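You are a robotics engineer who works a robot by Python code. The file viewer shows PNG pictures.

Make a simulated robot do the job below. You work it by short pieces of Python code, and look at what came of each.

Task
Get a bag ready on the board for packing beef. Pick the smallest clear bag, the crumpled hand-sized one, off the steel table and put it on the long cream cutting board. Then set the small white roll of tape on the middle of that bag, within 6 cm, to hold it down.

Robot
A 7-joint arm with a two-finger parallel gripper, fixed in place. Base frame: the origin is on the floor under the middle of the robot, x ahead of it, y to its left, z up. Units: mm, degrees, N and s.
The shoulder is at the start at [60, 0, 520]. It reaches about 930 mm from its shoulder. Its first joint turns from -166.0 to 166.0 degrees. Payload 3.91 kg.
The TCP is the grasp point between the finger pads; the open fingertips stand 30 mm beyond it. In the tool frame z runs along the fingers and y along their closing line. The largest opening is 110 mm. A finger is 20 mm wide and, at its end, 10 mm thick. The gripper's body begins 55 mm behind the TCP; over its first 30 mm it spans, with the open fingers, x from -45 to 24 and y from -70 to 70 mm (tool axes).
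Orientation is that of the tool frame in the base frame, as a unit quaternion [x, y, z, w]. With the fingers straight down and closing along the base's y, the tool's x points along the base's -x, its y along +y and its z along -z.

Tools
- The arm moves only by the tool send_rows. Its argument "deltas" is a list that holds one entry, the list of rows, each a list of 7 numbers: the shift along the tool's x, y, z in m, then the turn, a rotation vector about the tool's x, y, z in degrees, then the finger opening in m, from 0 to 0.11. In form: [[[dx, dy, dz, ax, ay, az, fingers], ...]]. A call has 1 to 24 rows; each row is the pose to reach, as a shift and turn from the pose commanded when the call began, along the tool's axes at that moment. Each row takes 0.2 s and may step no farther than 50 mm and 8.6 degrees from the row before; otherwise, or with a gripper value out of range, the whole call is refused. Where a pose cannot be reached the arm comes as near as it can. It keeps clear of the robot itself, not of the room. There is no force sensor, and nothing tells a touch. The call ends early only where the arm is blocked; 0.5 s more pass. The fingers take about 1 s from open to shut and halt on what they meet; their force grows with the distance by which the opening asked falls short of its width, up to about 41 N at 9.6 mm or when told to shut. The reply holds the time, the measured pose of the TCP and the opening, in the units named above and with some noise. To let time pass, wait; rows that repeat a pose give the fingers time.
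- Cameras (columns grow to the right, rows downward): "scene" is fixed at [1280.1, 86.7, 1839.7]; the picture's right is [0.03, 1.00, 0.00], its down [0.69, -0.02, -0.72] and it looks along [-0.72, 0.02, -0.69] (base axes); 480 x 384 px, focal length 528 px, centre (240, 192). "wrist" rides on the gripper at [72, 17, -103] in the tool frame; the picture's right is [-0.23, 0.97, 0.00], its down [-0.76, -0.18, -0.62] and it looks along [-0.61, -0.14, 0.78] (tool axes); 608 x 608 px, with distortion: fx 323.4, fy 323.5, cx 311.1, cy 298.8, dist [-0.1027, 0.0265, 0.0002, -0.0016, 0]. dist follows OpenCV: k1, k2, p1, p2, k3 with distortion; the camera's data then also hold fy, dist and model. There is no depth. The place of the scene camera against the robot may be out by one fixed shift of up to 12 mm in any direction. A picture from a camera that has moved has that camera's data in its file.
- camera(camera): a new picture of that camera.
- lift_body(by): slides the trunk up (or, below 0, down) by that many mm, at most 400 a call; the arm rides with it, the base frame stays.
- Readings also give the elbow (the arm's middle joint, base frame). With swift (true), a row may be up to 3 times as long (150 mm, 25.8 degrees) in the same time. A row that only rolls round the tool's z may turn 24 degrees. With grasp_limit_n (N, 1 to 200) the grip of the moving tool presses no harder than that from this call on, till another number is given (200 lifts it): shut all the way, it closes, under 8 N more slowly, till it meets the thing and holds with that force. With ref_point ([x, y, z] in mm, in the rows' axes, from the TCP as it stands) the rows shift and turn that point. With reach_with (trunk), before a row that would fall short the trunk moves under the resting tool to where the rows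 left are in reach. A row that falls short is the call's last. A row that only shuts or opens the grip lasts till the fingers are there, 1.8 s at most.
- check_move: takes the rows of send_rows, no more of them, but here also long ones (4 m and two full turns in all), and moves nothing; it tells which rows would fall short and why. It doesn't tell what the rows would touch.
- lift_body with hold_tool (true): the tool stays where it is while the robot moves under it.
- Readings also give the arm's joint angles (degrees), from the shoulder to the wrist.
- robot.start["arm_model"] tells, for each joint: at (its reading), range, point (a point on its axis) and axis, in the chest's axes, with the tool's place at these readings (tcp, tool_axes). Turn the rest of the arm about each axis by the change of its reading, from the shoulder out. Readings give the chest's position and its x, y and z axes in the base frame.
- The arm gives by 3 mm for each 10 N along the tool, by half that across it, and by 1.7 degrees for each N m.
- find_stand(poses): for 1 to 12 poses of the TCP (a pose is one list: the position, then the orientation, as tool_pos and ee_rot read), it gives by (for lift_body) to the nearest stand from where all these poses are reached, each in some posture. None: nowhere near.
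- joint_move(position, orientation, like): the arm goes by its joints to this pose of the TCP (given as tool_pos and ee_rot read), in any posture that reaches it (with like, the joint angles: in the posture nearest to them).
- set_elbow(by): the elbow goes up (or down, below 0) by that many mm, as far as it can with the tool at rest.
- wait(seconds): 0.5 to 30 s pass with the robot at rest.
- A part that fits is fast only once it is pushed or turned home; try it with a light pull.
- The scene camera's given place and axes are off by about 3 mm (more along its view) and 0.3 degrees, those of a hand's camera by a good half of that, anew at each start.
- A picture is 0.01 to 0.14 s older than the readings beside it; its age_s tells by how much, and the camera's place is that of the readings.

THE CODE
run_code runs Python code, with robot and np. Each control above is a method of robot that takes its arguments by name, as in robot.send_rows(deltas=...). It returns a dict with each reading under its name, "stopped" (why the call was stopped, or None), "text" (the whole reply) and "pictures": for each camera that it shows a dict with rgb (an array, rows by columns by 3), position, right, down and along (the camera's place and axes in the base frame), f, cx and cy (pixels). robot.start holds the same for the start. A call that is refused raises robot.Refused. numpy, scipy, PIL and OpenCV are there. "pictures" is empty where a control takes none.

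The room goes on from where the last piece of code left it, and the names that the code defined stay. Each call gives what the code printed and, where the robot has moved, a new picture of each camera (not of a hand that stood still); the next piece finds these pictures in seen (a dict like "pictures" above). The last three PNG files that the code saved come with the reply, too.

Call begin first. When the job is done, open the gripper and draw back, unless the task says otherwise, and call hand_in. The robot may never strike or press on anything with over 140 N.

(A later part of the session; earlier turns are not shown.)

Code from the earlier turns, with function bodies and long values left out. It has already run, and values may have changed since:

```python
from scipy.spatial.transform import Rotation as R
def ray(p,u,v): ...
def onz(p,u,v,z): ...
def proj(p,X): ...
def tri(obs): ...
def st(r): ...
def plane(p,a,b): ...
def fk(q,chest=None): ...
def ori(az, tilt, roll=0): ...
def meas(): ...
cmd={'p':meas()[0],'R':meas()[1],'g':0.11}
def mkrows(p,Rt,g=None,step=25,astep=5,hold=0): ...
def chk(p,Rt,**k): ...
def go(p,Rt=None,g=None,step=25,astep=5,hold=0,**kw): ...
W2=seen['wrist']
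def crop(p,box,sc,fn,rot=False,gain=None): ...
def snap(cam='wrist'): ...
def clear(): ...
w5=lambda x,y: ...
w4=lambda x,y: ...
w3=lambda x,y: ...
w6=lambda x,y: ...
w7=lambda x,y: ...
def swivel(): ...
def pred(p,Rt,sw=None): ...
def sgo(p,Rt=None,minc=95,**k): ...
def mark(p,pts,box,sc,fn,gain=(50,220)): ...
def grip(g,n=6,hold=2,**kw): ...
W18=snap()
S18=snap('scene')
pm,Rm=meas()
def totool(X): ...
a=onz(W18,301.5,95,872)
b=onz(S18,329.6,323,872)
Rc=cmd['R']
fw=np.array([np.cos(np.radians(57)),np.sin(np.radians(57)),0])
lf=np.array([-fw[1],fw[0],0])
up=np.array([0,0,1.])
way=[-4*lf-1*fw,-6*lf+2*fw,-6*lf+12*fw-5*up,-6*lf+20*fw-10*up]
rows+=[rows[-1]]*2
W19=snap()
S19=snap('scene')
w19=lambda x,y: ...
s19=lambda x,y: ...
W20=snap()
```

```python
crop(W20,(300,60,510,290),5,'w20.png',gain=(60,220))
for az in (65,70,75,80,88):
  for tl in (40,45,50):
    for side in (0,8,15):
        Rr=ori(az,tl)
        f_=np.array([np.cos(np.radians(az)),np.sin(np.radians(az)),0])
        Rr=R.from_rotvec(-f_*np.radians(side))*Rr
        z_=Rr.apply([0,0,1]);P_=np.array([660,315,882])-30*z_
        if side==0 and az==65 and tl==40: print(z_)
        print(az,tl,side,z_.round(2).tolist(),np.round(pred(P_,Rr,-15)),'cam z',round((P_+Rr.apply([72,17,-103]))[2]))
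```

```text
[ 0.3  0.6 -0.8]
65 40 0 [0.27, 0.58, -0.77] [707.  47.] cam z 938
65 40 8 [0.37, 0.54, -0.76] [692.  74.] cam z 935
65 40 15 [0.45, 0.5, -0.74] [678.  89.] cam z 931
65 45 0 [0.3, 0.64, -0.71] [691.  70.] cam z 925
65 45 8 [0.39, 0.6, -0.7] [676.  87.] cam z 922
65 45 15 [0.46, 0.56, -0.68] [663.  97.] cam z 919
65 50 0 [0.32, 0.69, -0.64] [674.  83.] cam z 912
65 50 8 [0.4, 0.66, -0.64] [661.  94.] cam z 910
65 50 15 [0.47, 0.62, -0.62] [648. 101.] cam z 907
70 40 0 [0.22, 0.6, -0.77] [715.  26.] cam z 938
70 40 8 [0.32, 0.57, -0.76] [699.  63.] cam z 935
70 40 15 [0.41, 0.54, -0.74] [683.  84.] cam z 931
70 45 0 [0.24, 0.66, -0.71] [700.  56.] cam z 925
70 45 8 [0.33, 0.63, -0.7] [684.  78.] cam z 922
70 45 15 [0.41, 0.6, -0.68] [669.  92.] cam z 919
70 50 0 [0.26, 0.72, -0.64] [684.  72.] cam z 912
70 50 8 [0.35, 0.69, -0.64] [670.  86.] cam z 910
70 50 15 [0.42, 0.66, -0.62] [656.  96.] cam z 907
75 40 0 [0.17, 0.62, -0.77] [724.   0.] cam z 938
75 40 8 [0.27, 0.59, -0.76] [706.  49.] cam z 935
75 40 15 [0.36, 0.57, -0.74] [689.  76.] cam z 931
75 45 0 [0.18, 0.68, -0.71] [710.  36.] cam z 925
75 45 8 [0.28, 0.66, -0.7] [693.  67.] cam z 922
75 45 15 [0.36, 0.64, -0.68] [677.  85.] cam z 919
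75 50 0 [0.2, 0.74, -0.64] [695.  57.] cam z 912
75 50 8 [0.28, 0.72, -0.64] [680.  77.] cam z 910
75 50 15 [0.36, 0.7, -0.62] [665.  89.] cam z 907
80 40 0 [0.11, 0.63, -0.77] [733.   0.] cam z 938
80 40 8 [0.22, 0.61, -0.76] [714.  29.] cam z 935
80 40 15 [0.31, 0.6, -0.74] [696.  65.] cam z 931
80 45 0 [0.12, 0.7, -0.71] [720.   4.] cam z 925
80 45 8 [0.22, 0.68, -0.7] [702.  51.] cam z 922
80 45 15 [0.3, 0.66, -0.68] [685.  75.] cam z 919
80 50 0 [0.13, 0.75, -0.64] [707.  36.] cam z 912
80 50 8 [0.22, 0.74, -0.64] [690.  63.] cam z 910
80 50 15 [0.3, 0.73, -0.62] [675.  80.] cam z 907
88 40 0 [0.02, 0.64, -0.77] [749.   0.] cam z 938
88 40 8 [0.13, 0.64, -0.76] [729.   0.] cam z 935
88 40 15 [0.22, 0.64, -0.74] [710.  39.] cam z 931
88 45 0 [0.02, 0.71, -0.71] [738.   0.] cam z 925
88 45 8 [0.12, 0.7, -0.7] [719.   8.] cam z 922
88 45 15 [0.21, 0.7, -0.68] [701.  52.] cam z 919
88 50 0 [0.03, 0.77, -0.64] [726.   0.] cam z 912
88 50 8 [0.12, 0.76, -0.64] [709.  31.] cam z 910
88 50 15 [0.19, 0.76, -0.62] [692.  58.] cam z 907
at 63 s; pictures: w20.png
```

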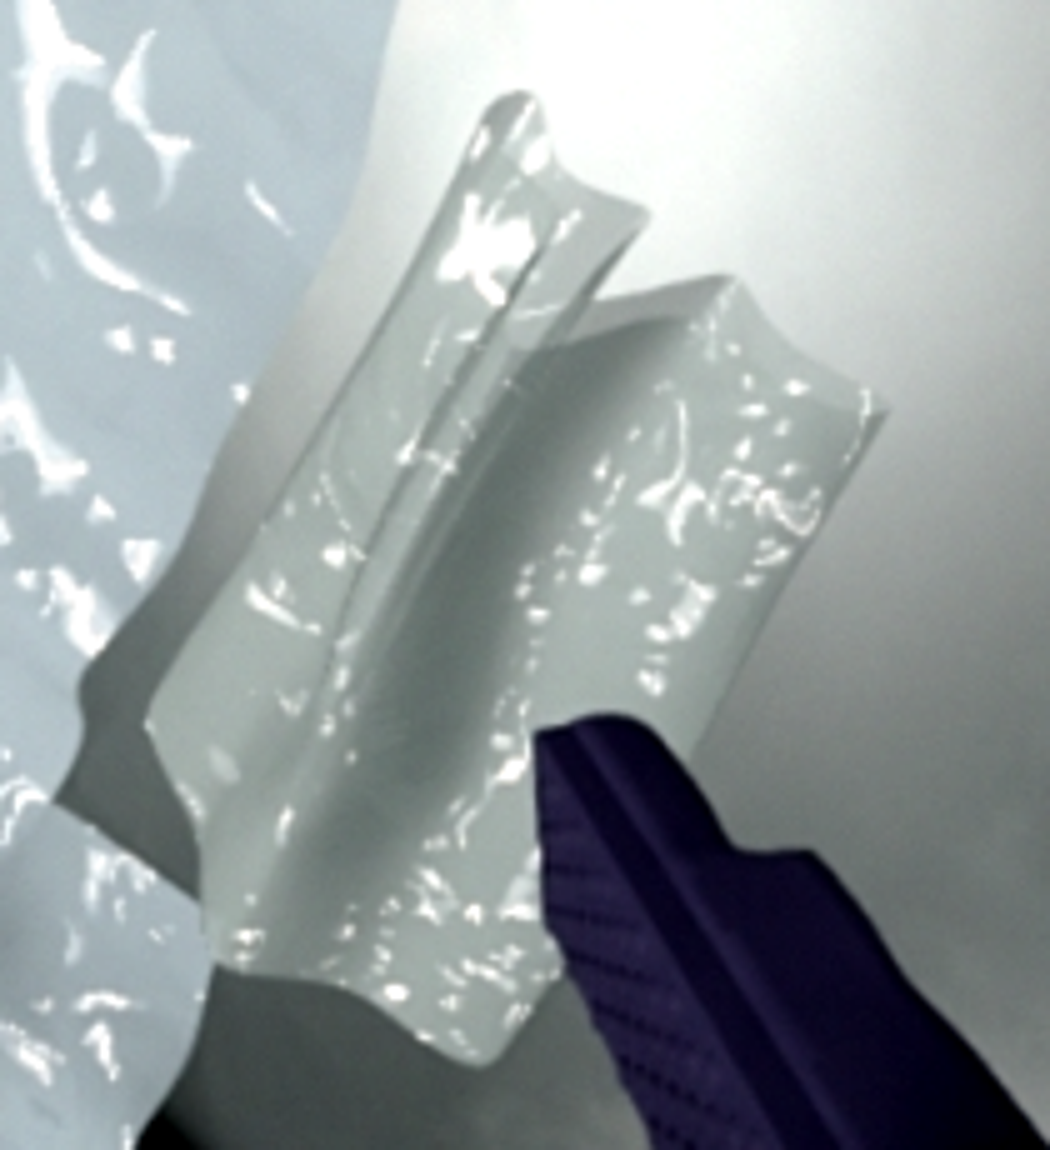

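```python
w20=lambda x,y:(W20,300+x/5-.5,60+y/5-.5)
B={}
for k,v in {'m1':[w19(422,208),s19(365,582),w20(888,410)],'m2':[w19(253,345),s19(388,742),w20(522,90)],'ridge m':[w19(355,420),w20(510,345)],
  'ridge f':[s19(858,640),w20(215,965)],'f1':[w19(810,370),s19(808,560),w20(485,1065)],'f2':[s19(858,815),w20(147,722)],
  'val1':[w19(350,265),w20(730,275)],'val2':[w19(315,297),w20(650,210)]}.items():
    X,e=tri(v);B[k]=X;print(k,X,np.array(e))
def oris(az,tl,side):
    f_=np.array([np.cos(np.radians(az)),np.sin(np.radians(az)),0])
    return R.from_rotvec(-f_*np.radians(side))*ori(az,tl)
Rg=oris(68,45,10);zt=Rg.apply([0,0,1])
sgo([610,250,1000],ori(48,48,-30),astep=8,g=0.06)
sgo(np.array([662,305,886])-100*zt,Rg,astep=6,step=15,hold=2,g=0.045)
W21=snap();mark(W21,list(B.values()),(180,60,460,300),4,'w21.png')
```

```text
m1 [631.5 257.1 883.6] [0.4 0.6 0.9]
m2 [687.4 256.4 882.4] [0.7 0.4 0.5]
ridge m [662.3 262.3 910.7] [0.7 0.7]
ridge f [667.  397.9 900.9] [0.5 0.5]
f1 [622.3 396.1 875.3] [0.9 0.9 0.1]
f2 [712.2 392.  878.4] [0.3 0.3]
val1 [656.5 260.1 878.9] [0.2 0.2]
val2 [668.4 259.8 879.4] [0.2 0.2]
  predicted: reach max 691, clearance min 127, swivel -18
t 65.2 pos [609.2, 248.1, 1000.2] rot [-0.577, 0.709, 0.063, 0.4] open 62.8 q [0.9, 21.0, 31.1, 48.5, 7.4, 68.6, -54.0] elbow [224.1, 18.5, 970.9] trunk [-188.0, 2.0] stopped None
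  err [-0.8 -1.9  0.2] [-0.2  0.2 -0.2]
  axis distance to the board [149, 151, 171] wrist [ 507.6  132.3 1140.1]
  predicted: reach max 686, clearance min 120, swivel -16
t 66.5 pos [623.8, 242.5, 957.4] rot [-0.543, 0.745, 0.146, 0.36] open 44.8 q [4.2, 24.3, 32.1, 50.9, 13.8, 70.3, -51.2] elbow [242.9, 7.7, 962.3] trunk [-188.0, 2.0] stopped None
  err [-0.3 -1.5  1.8] [-0.   0.2 -0. ]
  axis distance to the board [140, 136, 151] wrist [ 545.6  113.8 1102. ]
at 67 s; pictures: scene, wrist, w21.png
```

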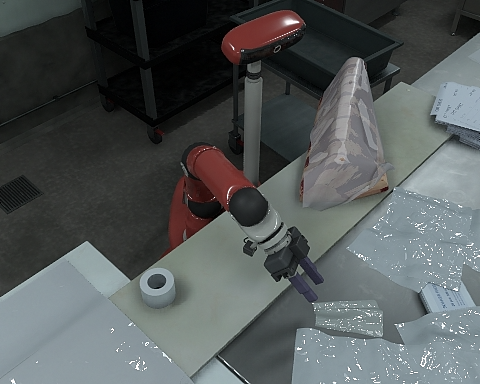

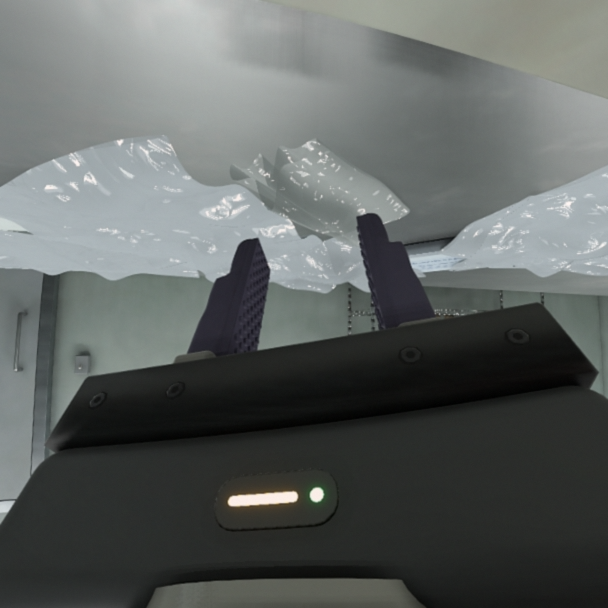

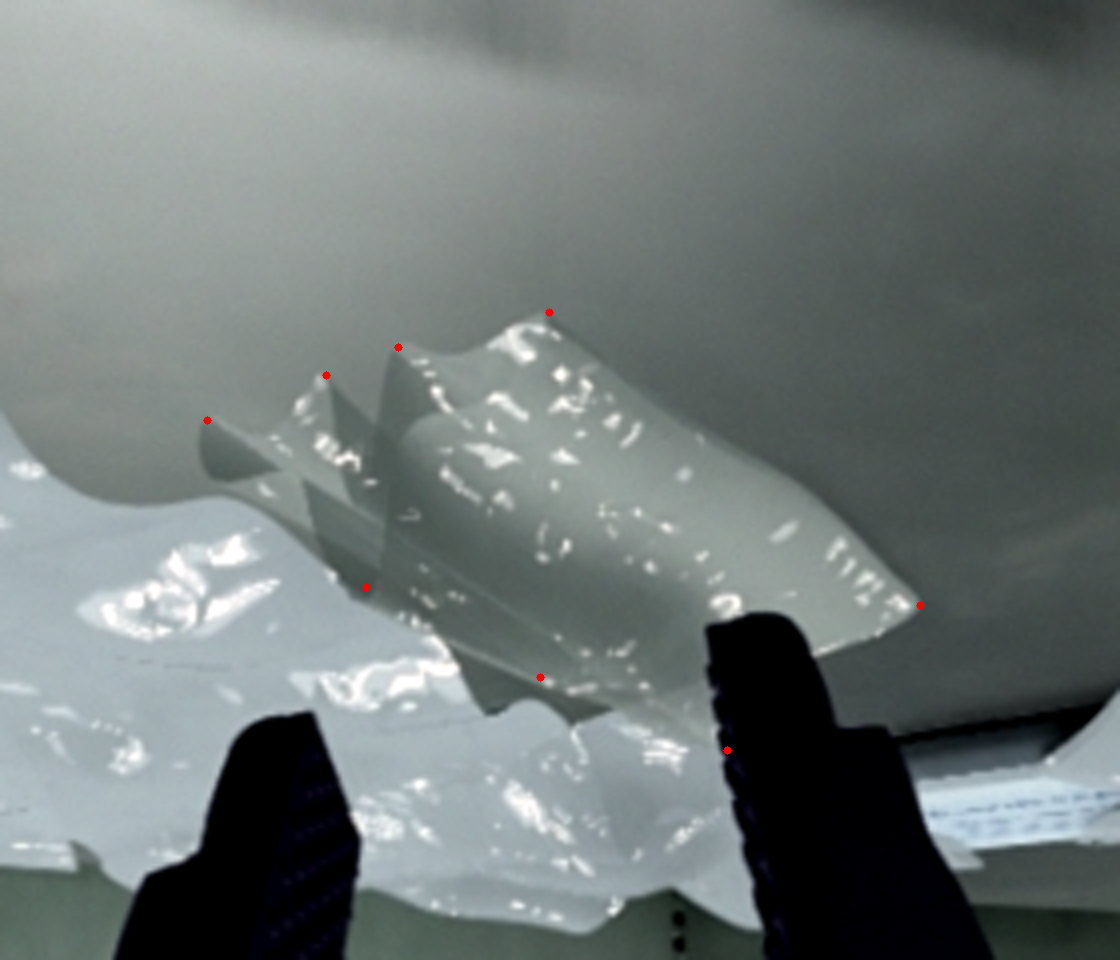

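```python
tip=np.array([668,314,888.])
for a in [(68,45,10),(72,46,14),(75,47,16),(75,50,15)]:
    Rr=oris(*a);P_=tip-30*Rr.apply([0,0,1]);print(a,np.round(pred(P_,Rr,-18)),Rr.apply([0,1,0]).round(2).tolist(),'cam',P_+Rr.apply([72,17,-103]),'body',min((P_+Rr.apply([x,y,z]))[2] for x in(-45,24) for y in(-70,70) for z in(-55,-85)))
Rg=oris(72,46,14);zt=Rg.apply([0,0,1]);Pg=tip-30*zt
sgo(Pg-30*zt+[3,0,4],Rg,step=8,hold=2,g=0.042,minc=88)
W22=snap()
fing=[Pg+Rg.apply([x,y,30]) for x in(-10,10) for y in(-21,21)]
print(np.array(fing))
mark(W22,[B['ridge m'],B['ridge f']]+fing,(180,100,460,340),4,'w22.png')
crop(snap('scene'),(280,250,400,350),8,'s22.png')
```

```text
(68, 45, 10) [686.  78.] [-0.91, 0.37, -0.17] cam [591.2 188.7 927.5] body 918.322846222836
(72, 46, 14) [681.  81.] [-0.92, 0.3, -0.24] cam [598.  183.6 923.3] body 911.6061753784596
(75, 47, 16) [679.  82.] [-0.93, 0.25, -0.28] cam [604.2 179.6 919.9] body 907.5570564223996
(75, 50, 15) [674.  83.] [-0.93, 0.25, -0.26] cam [606.2 177.2 912.9] body 904.8992941684331
  predicted: reach max 686, clearance min 93, swivel -18
t 68.2 pos [645.2, 275.2, 933.2] rot [-0.575, 0.712, 0.136, 0.379] open 41.6 q [0.8, 28.2, 32.7, 50.2, 11.6, 65.3, -55.6] elbow [268.3, 20.0, 945.6] trunk [-188.0, 2.0] stopped None
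  err [-2.9 -0.9  0.8] [0.1 0.2 0.1]
  axis distance to the board [116, 109, 129] wrist [ 566.5  142.8 1073.2]
[[687.9 314.8 900.1]
 [649.1 327.4 889.9]
 [686.9 300.6 886.1]
 [648.1 313.2 875.9]]
at 68 s; pictures: scene, wrist, w22.png, s22.png
```

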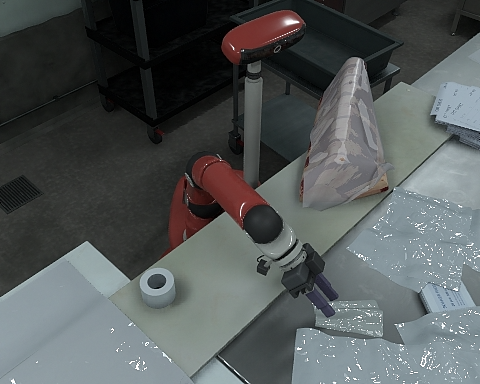

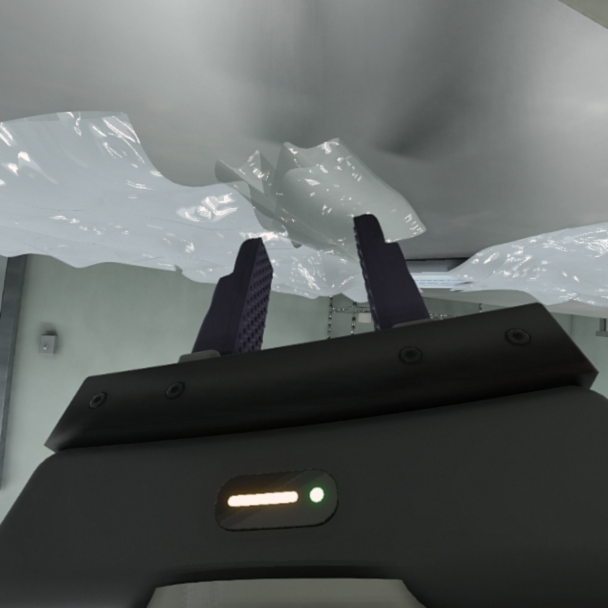

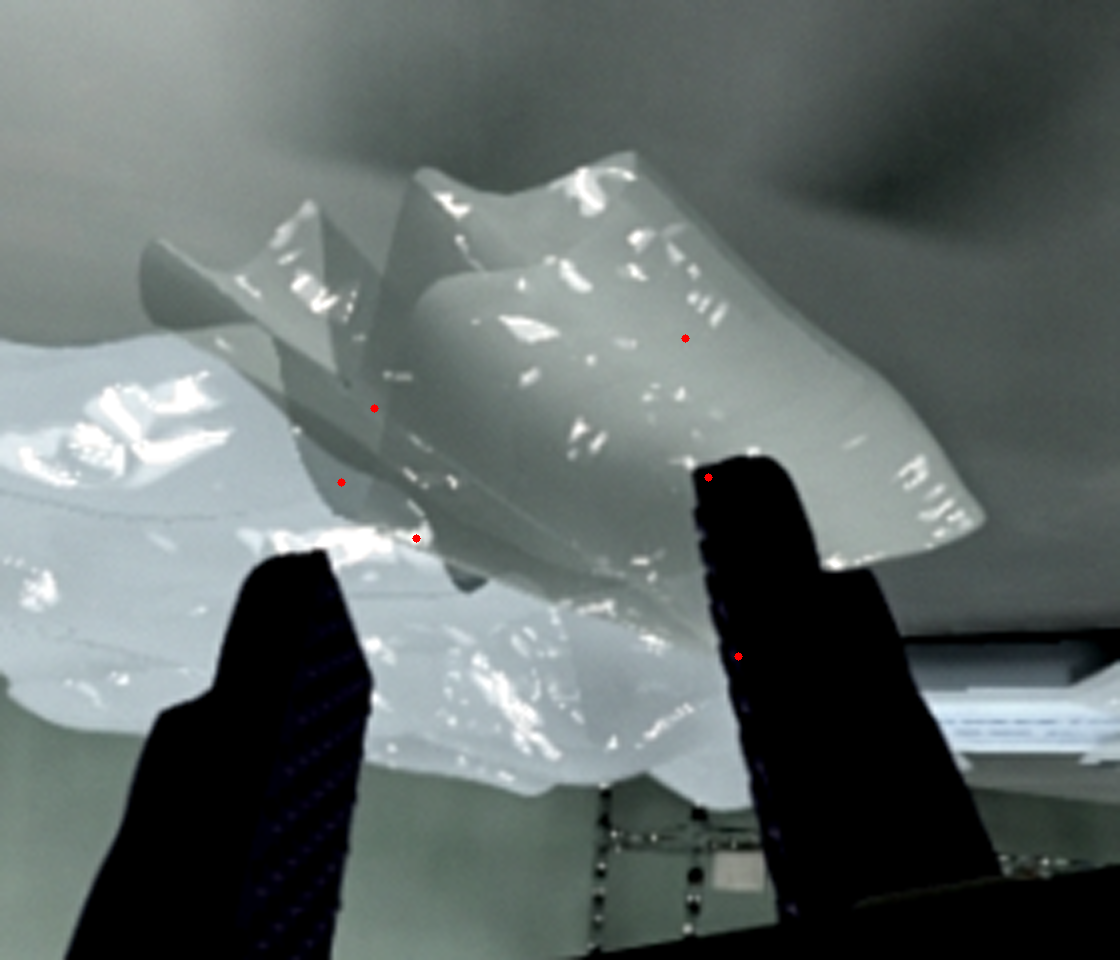

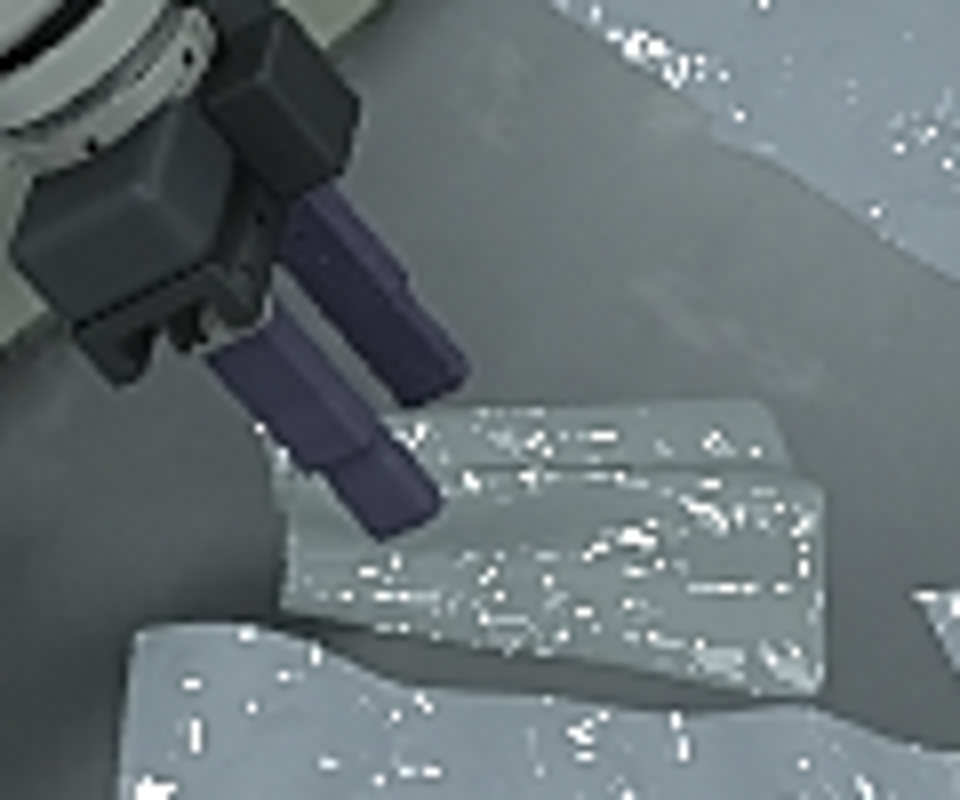

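```python
Pg3=Pg+[0,0,4]
sgo(Pg3,Rg,step=5,hold=2,minc=80)
W23=snap();crop(W23,(180,130,460,370),4,'w23.png',gain=(30,220))
crop(snap('scene'),(280,250,400,350),8,'s23.png')
```

```text
predicted: reach max 685, clearance min 80, swivel -20
t 70.0 pos [655.2, 296.0, 910.2] rot [-0.575, 0.712, 0.136, 0.379] open 41.6 q [-1.5, 30.0, 32.2, 51.0, 10.3, 62.2, -54.9] elbow [274.6, 26.7, 942.1] trunk [-188.0, 2.0] stopped None
  err [-1.3  1.  -2. ] [0.1 0.2 0.1]
  axis distance to the board [102, 95, 117] wrist [ 576.   163.2 1052.2]
at 70 s; pictures: scene, wrist, w23.png, s23.png
```

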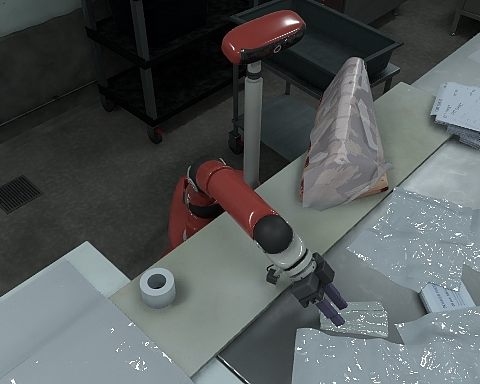

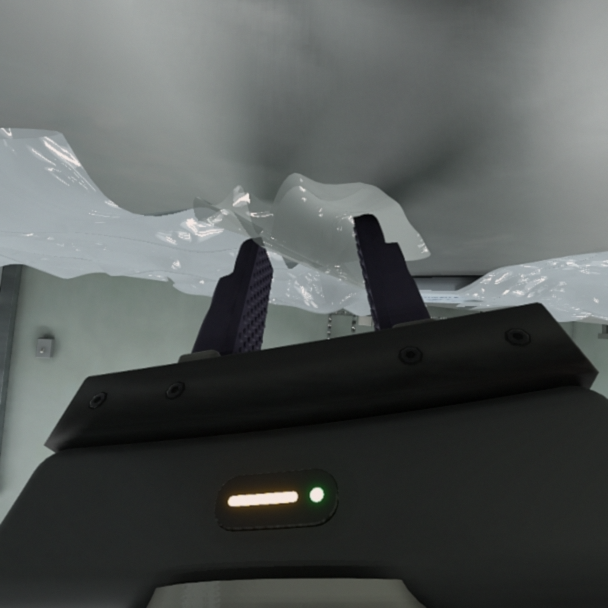

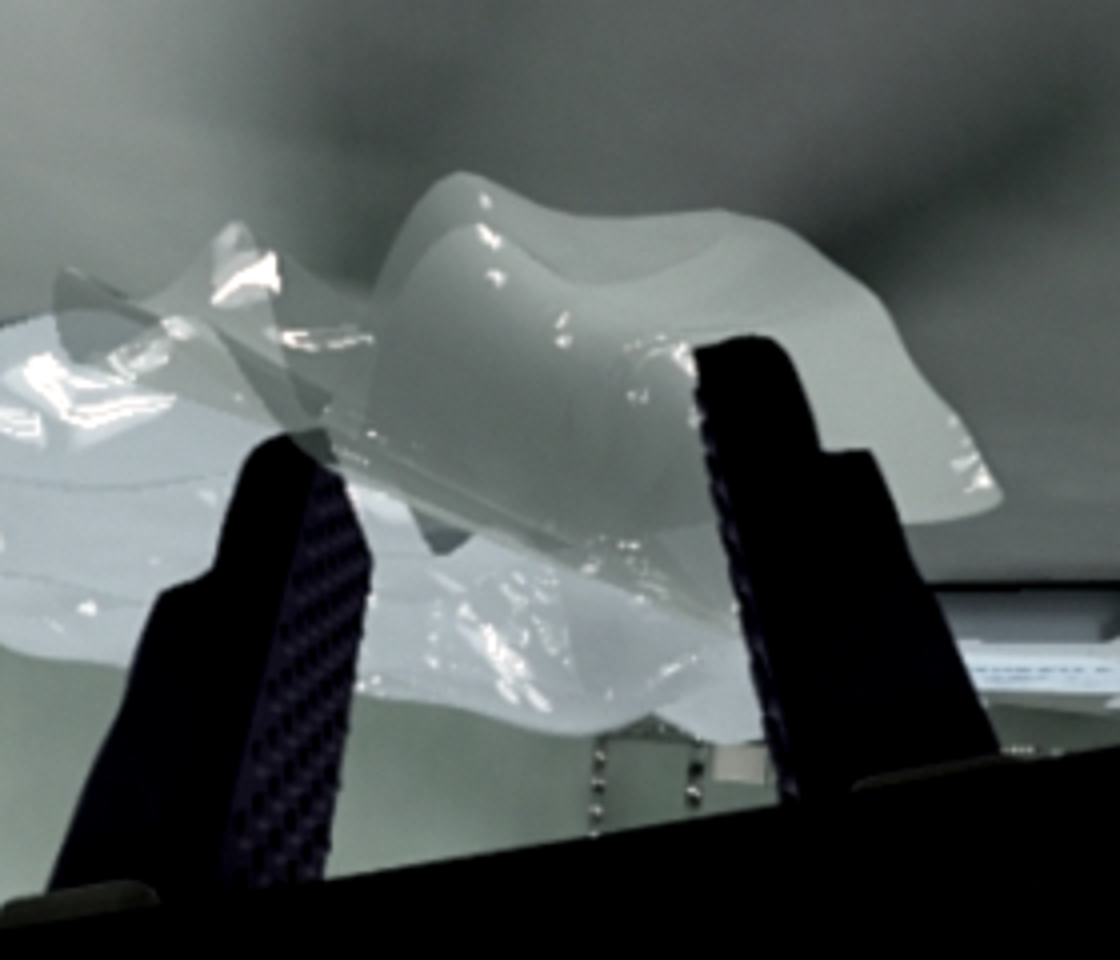

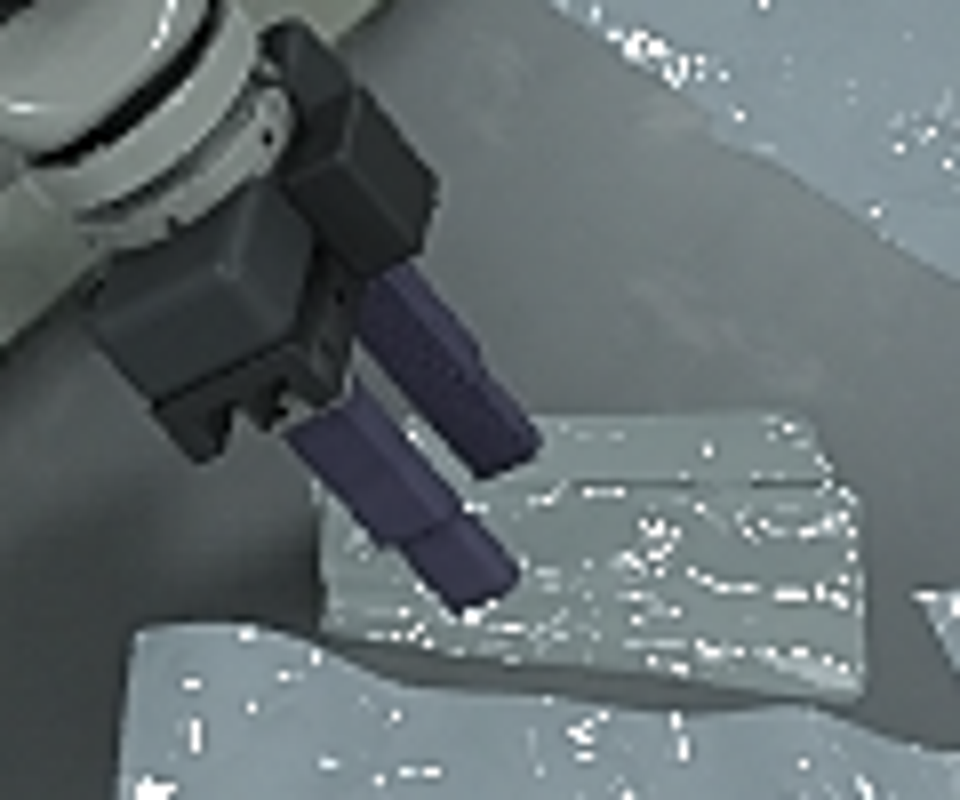

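```python
grip(0.0,n=1,hold=3,grasp_limit_n=15)
W24=snap();crop(W24,(180,130,460,370),4,'w24.png',gain=(30,220))
crop(snap('scene'),(280,250,400,350),8,'s24.png')
```

```text
t 73.1 pos [655.2, 295.9, 910.2] rot [-0.577, 0.712, 0.137, 0.377] open 2.0 q [-1.6, 30.2, 32.2, 50.6, 10.3, 62.7, -55.1] elbow [276.0, 28.2, 941.3] trunk [-188.0, 2.0] stopped None
at 73 s; pictures: scene, wrist, w24.png, s24.png
```

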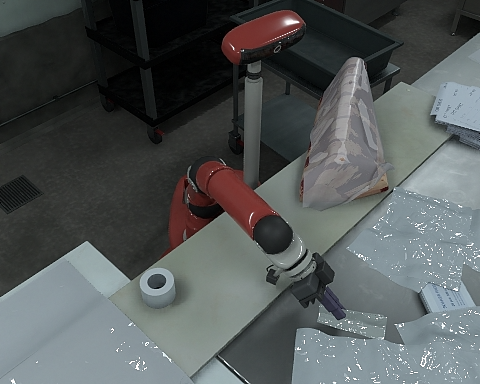

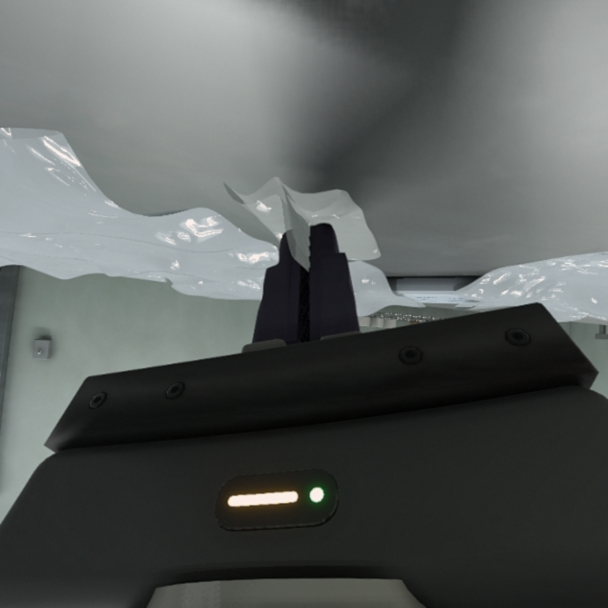

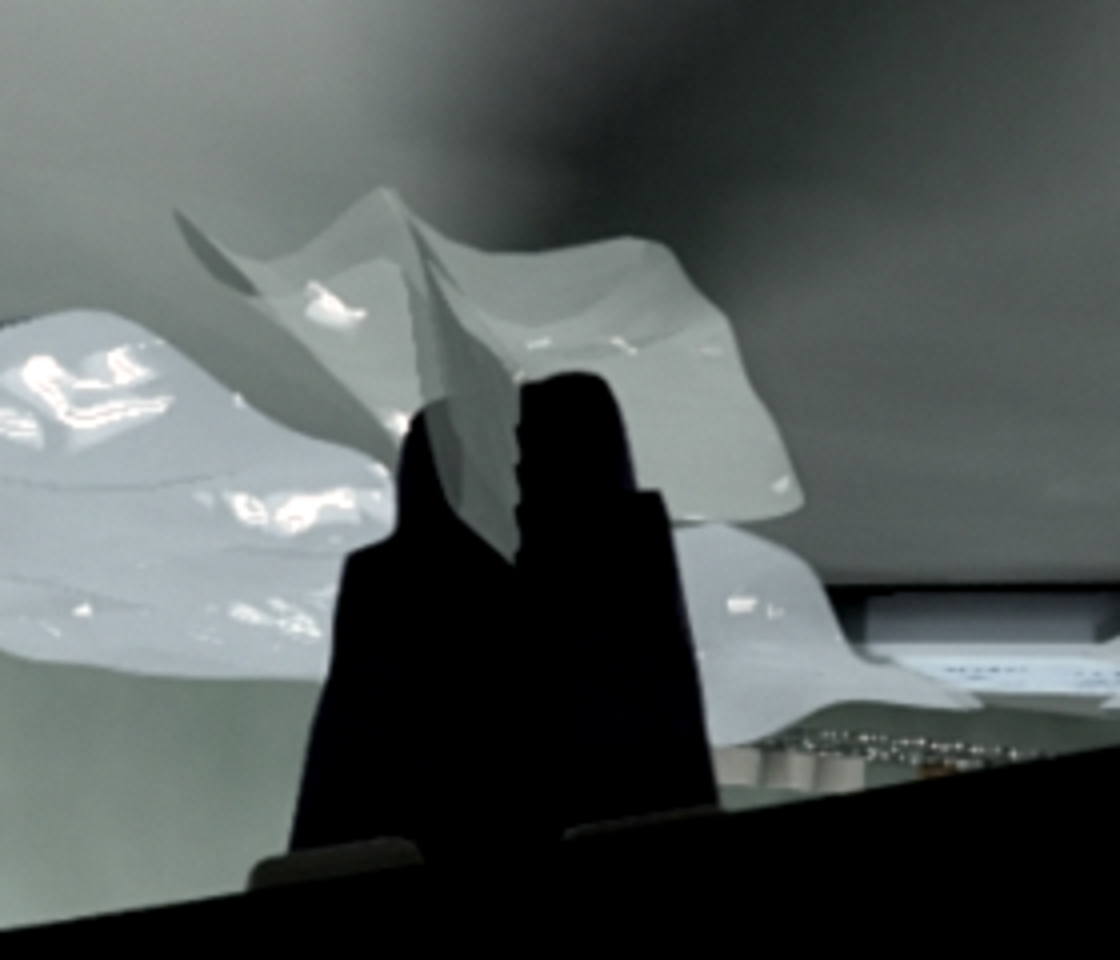

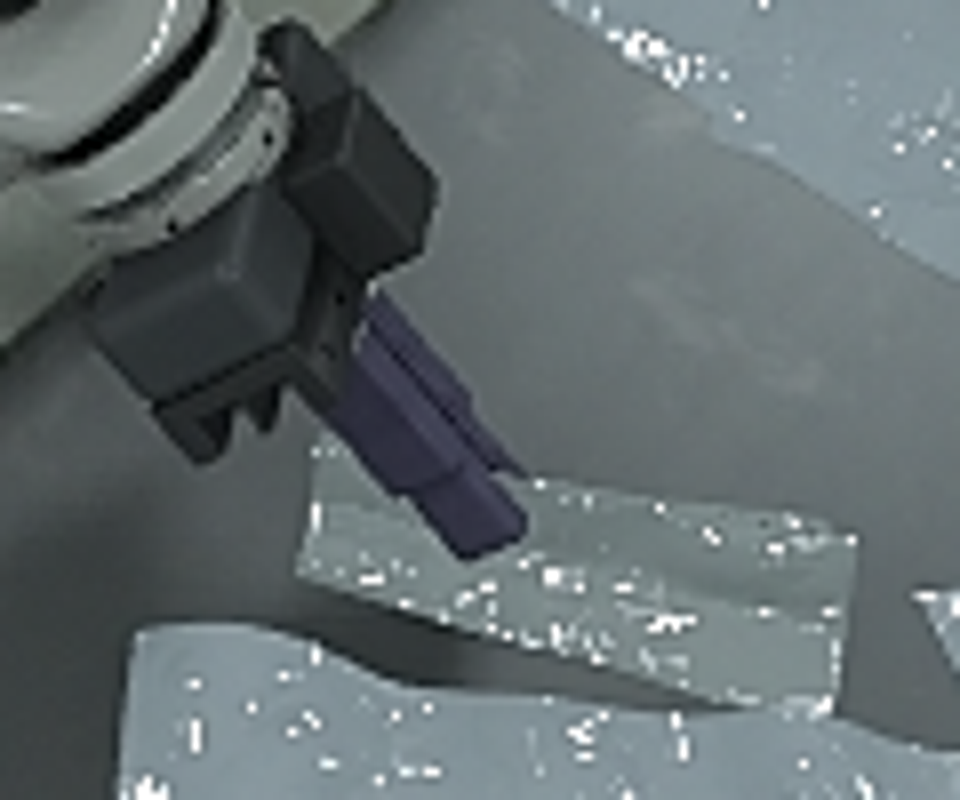

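```python
sgo(Pg3+[-22,-14,10],Rg,step=5,hold=0,minc=78)
sgo(Pg3+[-45,-45,55],oris(68,46,8),step=8,hold=2,minc=85)
W25=snap();crop(W25,(180,130,460,370),4,'w25.png',gain=(30,220))
crop(snap('scene'),(260,230,400,350),7,'s25.png')
```

```text
predicted: reach max 682, clearance min 83, swivel -20
t 74.7 pos [634.5, 279.1, 923.1] rot [-0.576, 0.712, 0.135, 0.377] open 2.0 q [2.1, 25.7, 33.4, 56.0, 13.0, 62.2, -56.4] elbow [253.9, 14.9, 957.4] trunk [-188.0, 2.0] stopped None
  err [-0.  -1.9  0.9] [-0.   0.4 -0. ]
  axis distance to the board [130, 121, 133] wrist [ 555.9  148.  1063.7]
  predicted: reach max 683, clearance min 106, swivel -18
t 76.8 pos [609.6, 247.4, 967.1] rot [-0.537, 0.746, 0.163, 0.357] open 2.0 q [4.1, 23.4, 32.6, 50.6, 15.1, 71.7, -49.4] elbow [239.8, 9.1, 963.5] trunk [-188.0, 2.0] stopped None
  err [-1.9 -2.6 -0.1] [-0.   0.3 -0.1]
  axis distance to the board [144, 141, 157] wrist [ 536.4  116.6 1111.5]
at 77 s; pictures: scene, wrist, w25.png, s25.png
```

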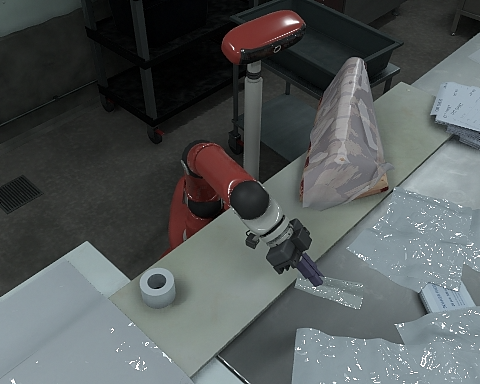

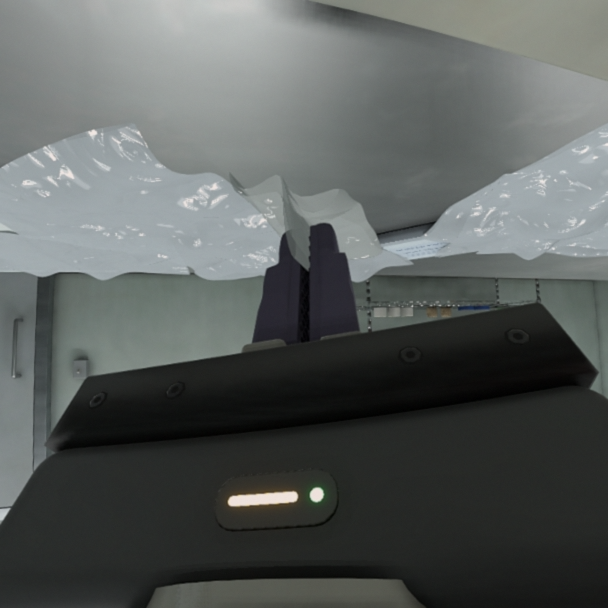

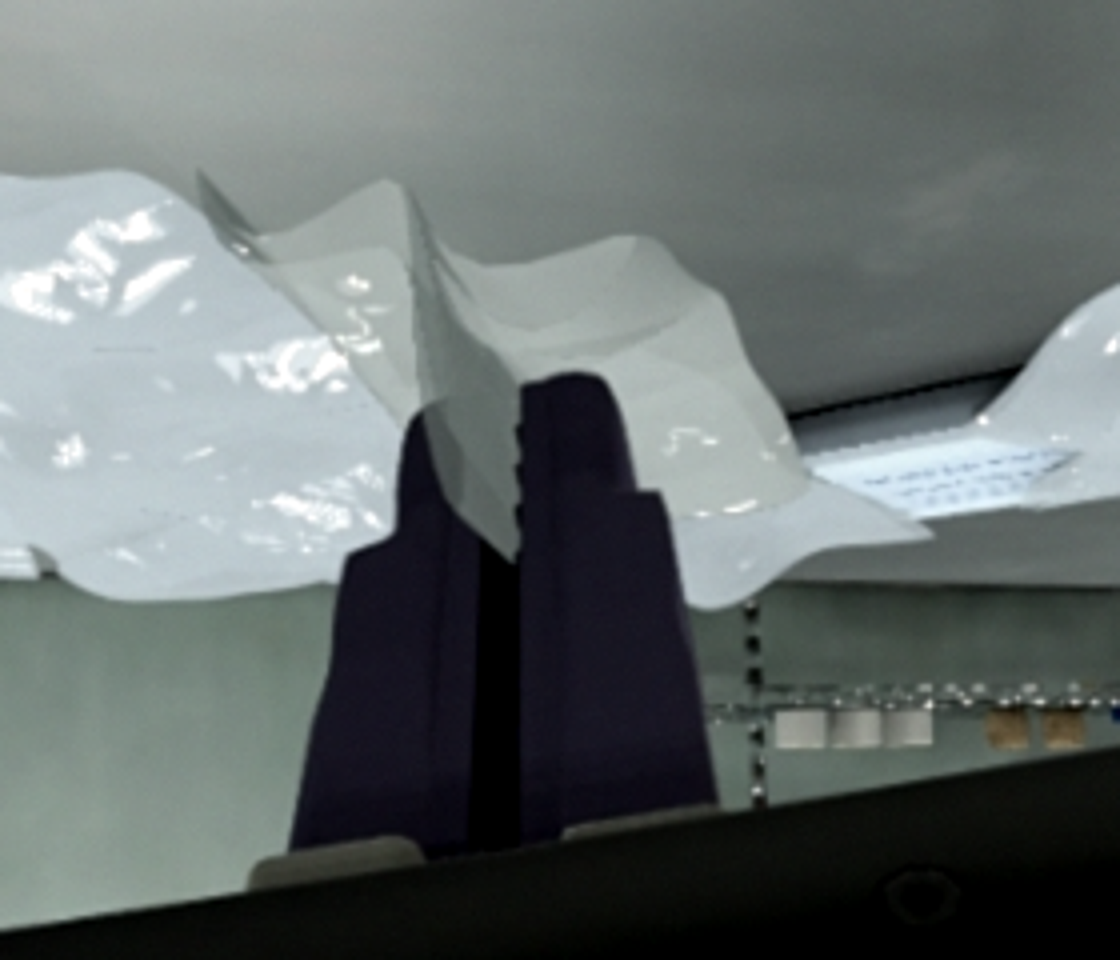

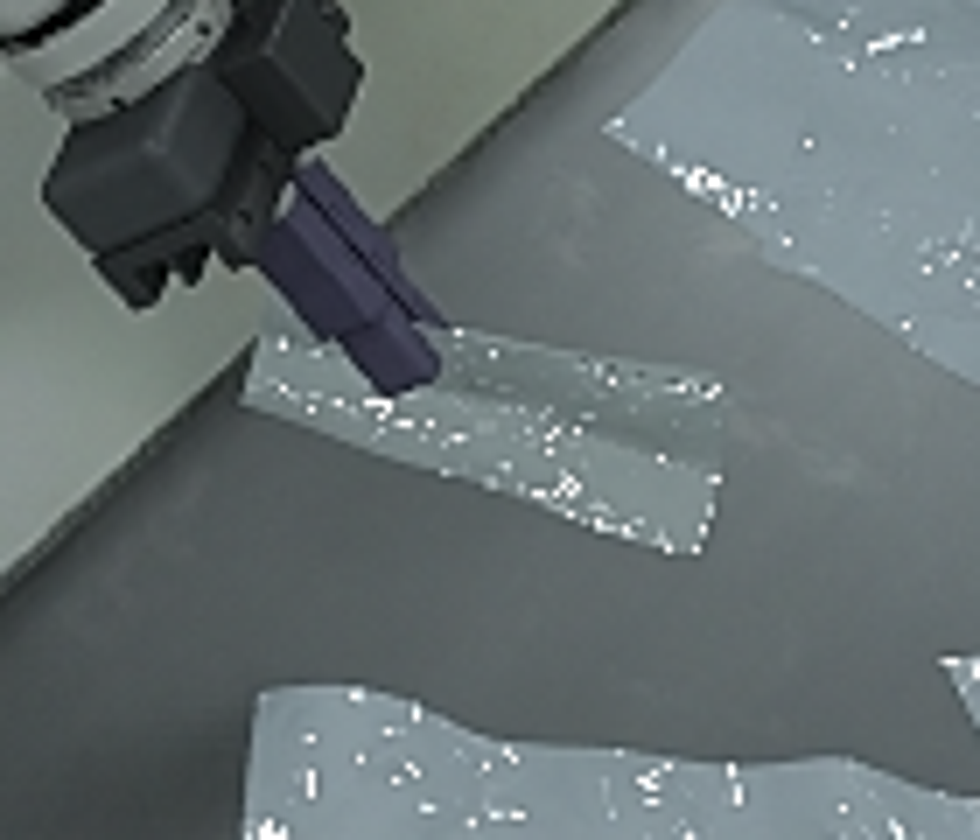

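```python
sgo([550,160,975],oris(42,46,4),step=15,astep=4)
sgo([490,83,945],ori(20,46),step=15,astep=4,hold=2)
W26=snap();crop(W26,(180,130,460,370),4,'w26.png',gain=(30,240))
crop(snap('scene'),(180,200,320,320),7,'s26.png',gain=(40,200))
```

```text
predicted: reach max 675, clearance min 137, swivel -17
t 78.9 pos [549.9, 158.2, 974.3] rot [-0.342, 0.855, 0.109, 0.374] open 2.0 q [15.1, 2.0, 26.2, 75.8, 21.0, 61.5, -35.9] elbow [111.0, 4.9, 1006.3] trunk [-188.0, 2.0] stopped None
  err [-0.1 -1.8 -0.7] [0.  0.3 0.1]
  axis distance to the board [229, 228, 212] wrist [ 433.9   65.5 1118.2]
  predicted: reach max 605, clearance min 197, swivel -2
t 80.8 pos [488.4, 81.7, 945.5] rot [-0.162, 0.907, 0.067, 0.383] open 2.0 q [23.5, -14.4, 21.7, 95.7, 24.2, 55.3, -26.7] elbow [10.4, 34.9, 1007.5] trunk [-188.0, 2.0] stopped None
  err [-1.6 -1.3  0.5] [-0.   0.2 -0.2]
  axis distance to the board [256, 257, 207] wrist [ 349.    29.8 1088.9]
at 81 s; pictures: scene, wrist, w26.png, s26.png
```

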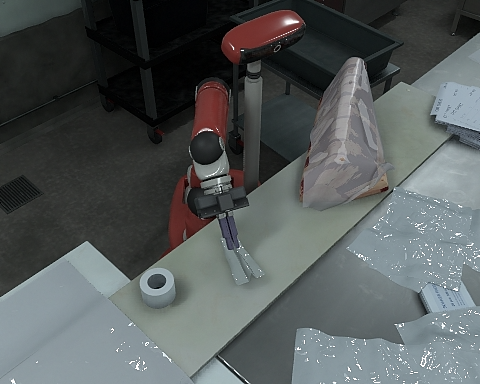

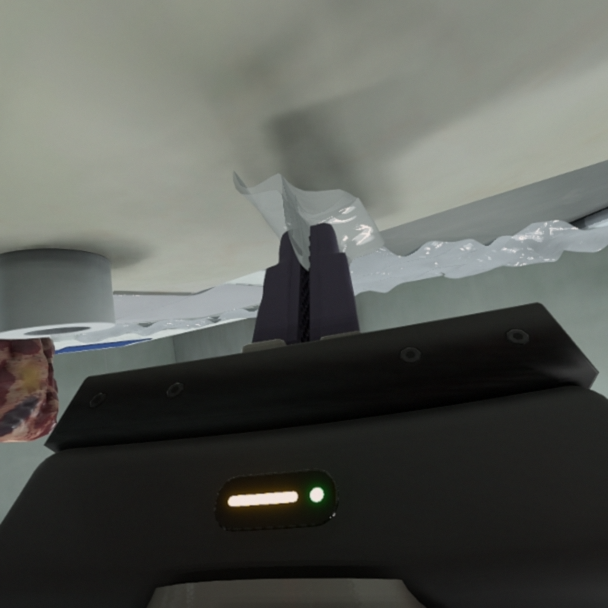

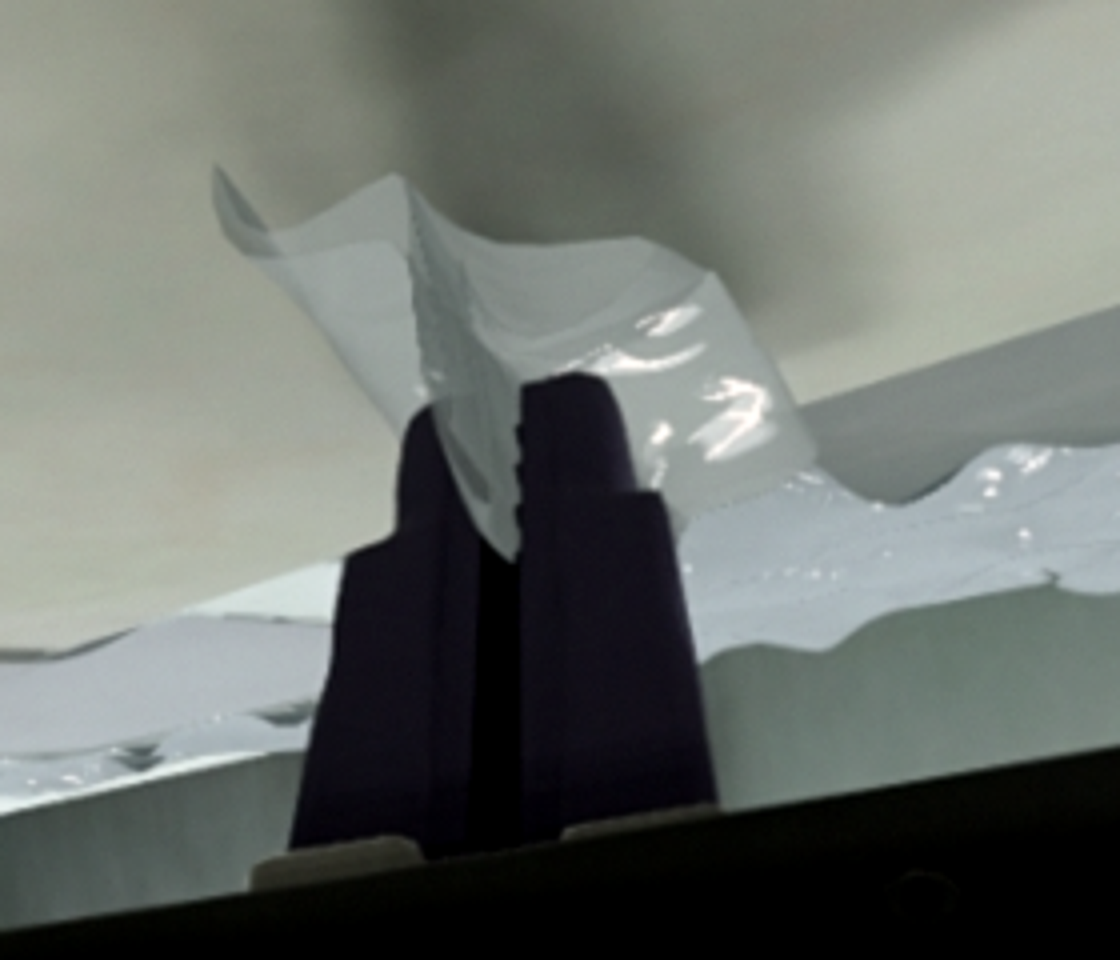

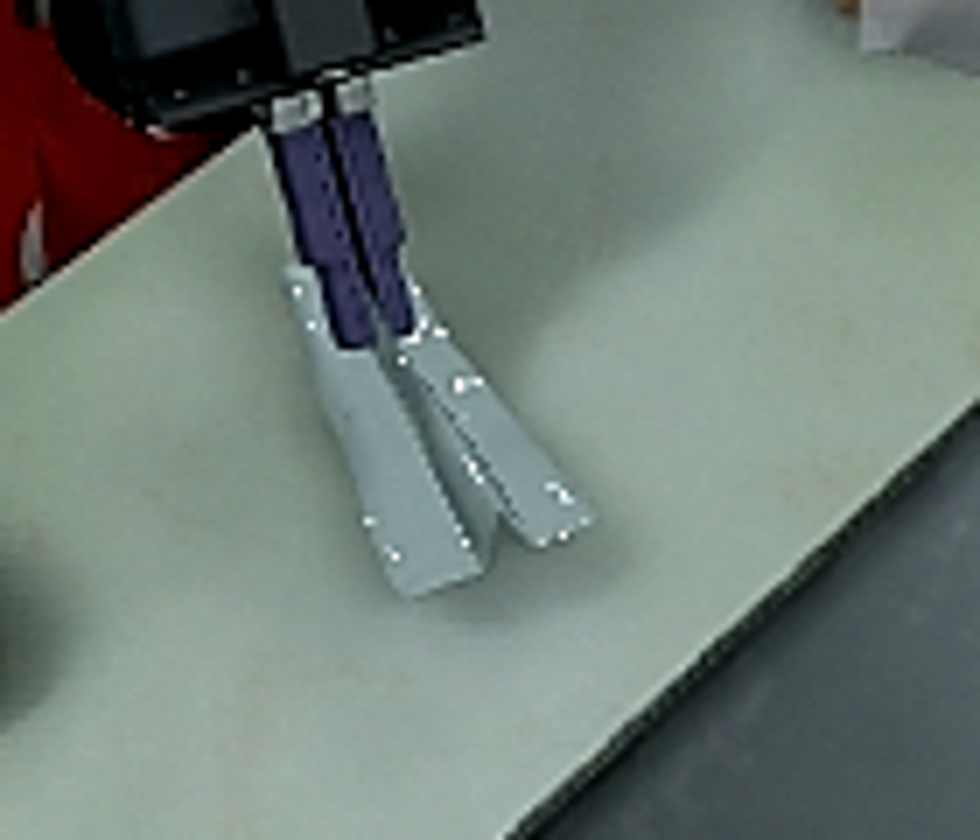

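```python
crop(W26,(0,230,140,350),7,'tape26.png')
crop(W2,(165,145,275,260),8,'tape2.png')
sgo([490,83,921],step=4,hold=2)
W27=snap();crop(W27,(180,130,460,370),4,'w27.png',gain=(30,240))
```

```text
predicted: reach max 537, clearance min 181, swivel 10
t 82.5 pos [488.0, 80.1, 921.7] rot [-0.162, 0.906, 0.067, 0.385] open 2.0 q [22.6, -15.1, 21.0, 100.3, 25.5, 51.8, -28.6] elbow [5.4, 36.9, 1004.9] trunk [-188.0, 2.0] stopped None
  err [-2.  -2.9  0.7] [-0.  -0.  -0.3]
  axis distance to the board [256, 253, 184] wrist [ 349.1   28.4 1064.8]
at 83 s; pictures: scene, wrist, tape26.png, tape2.png, w27.png
```

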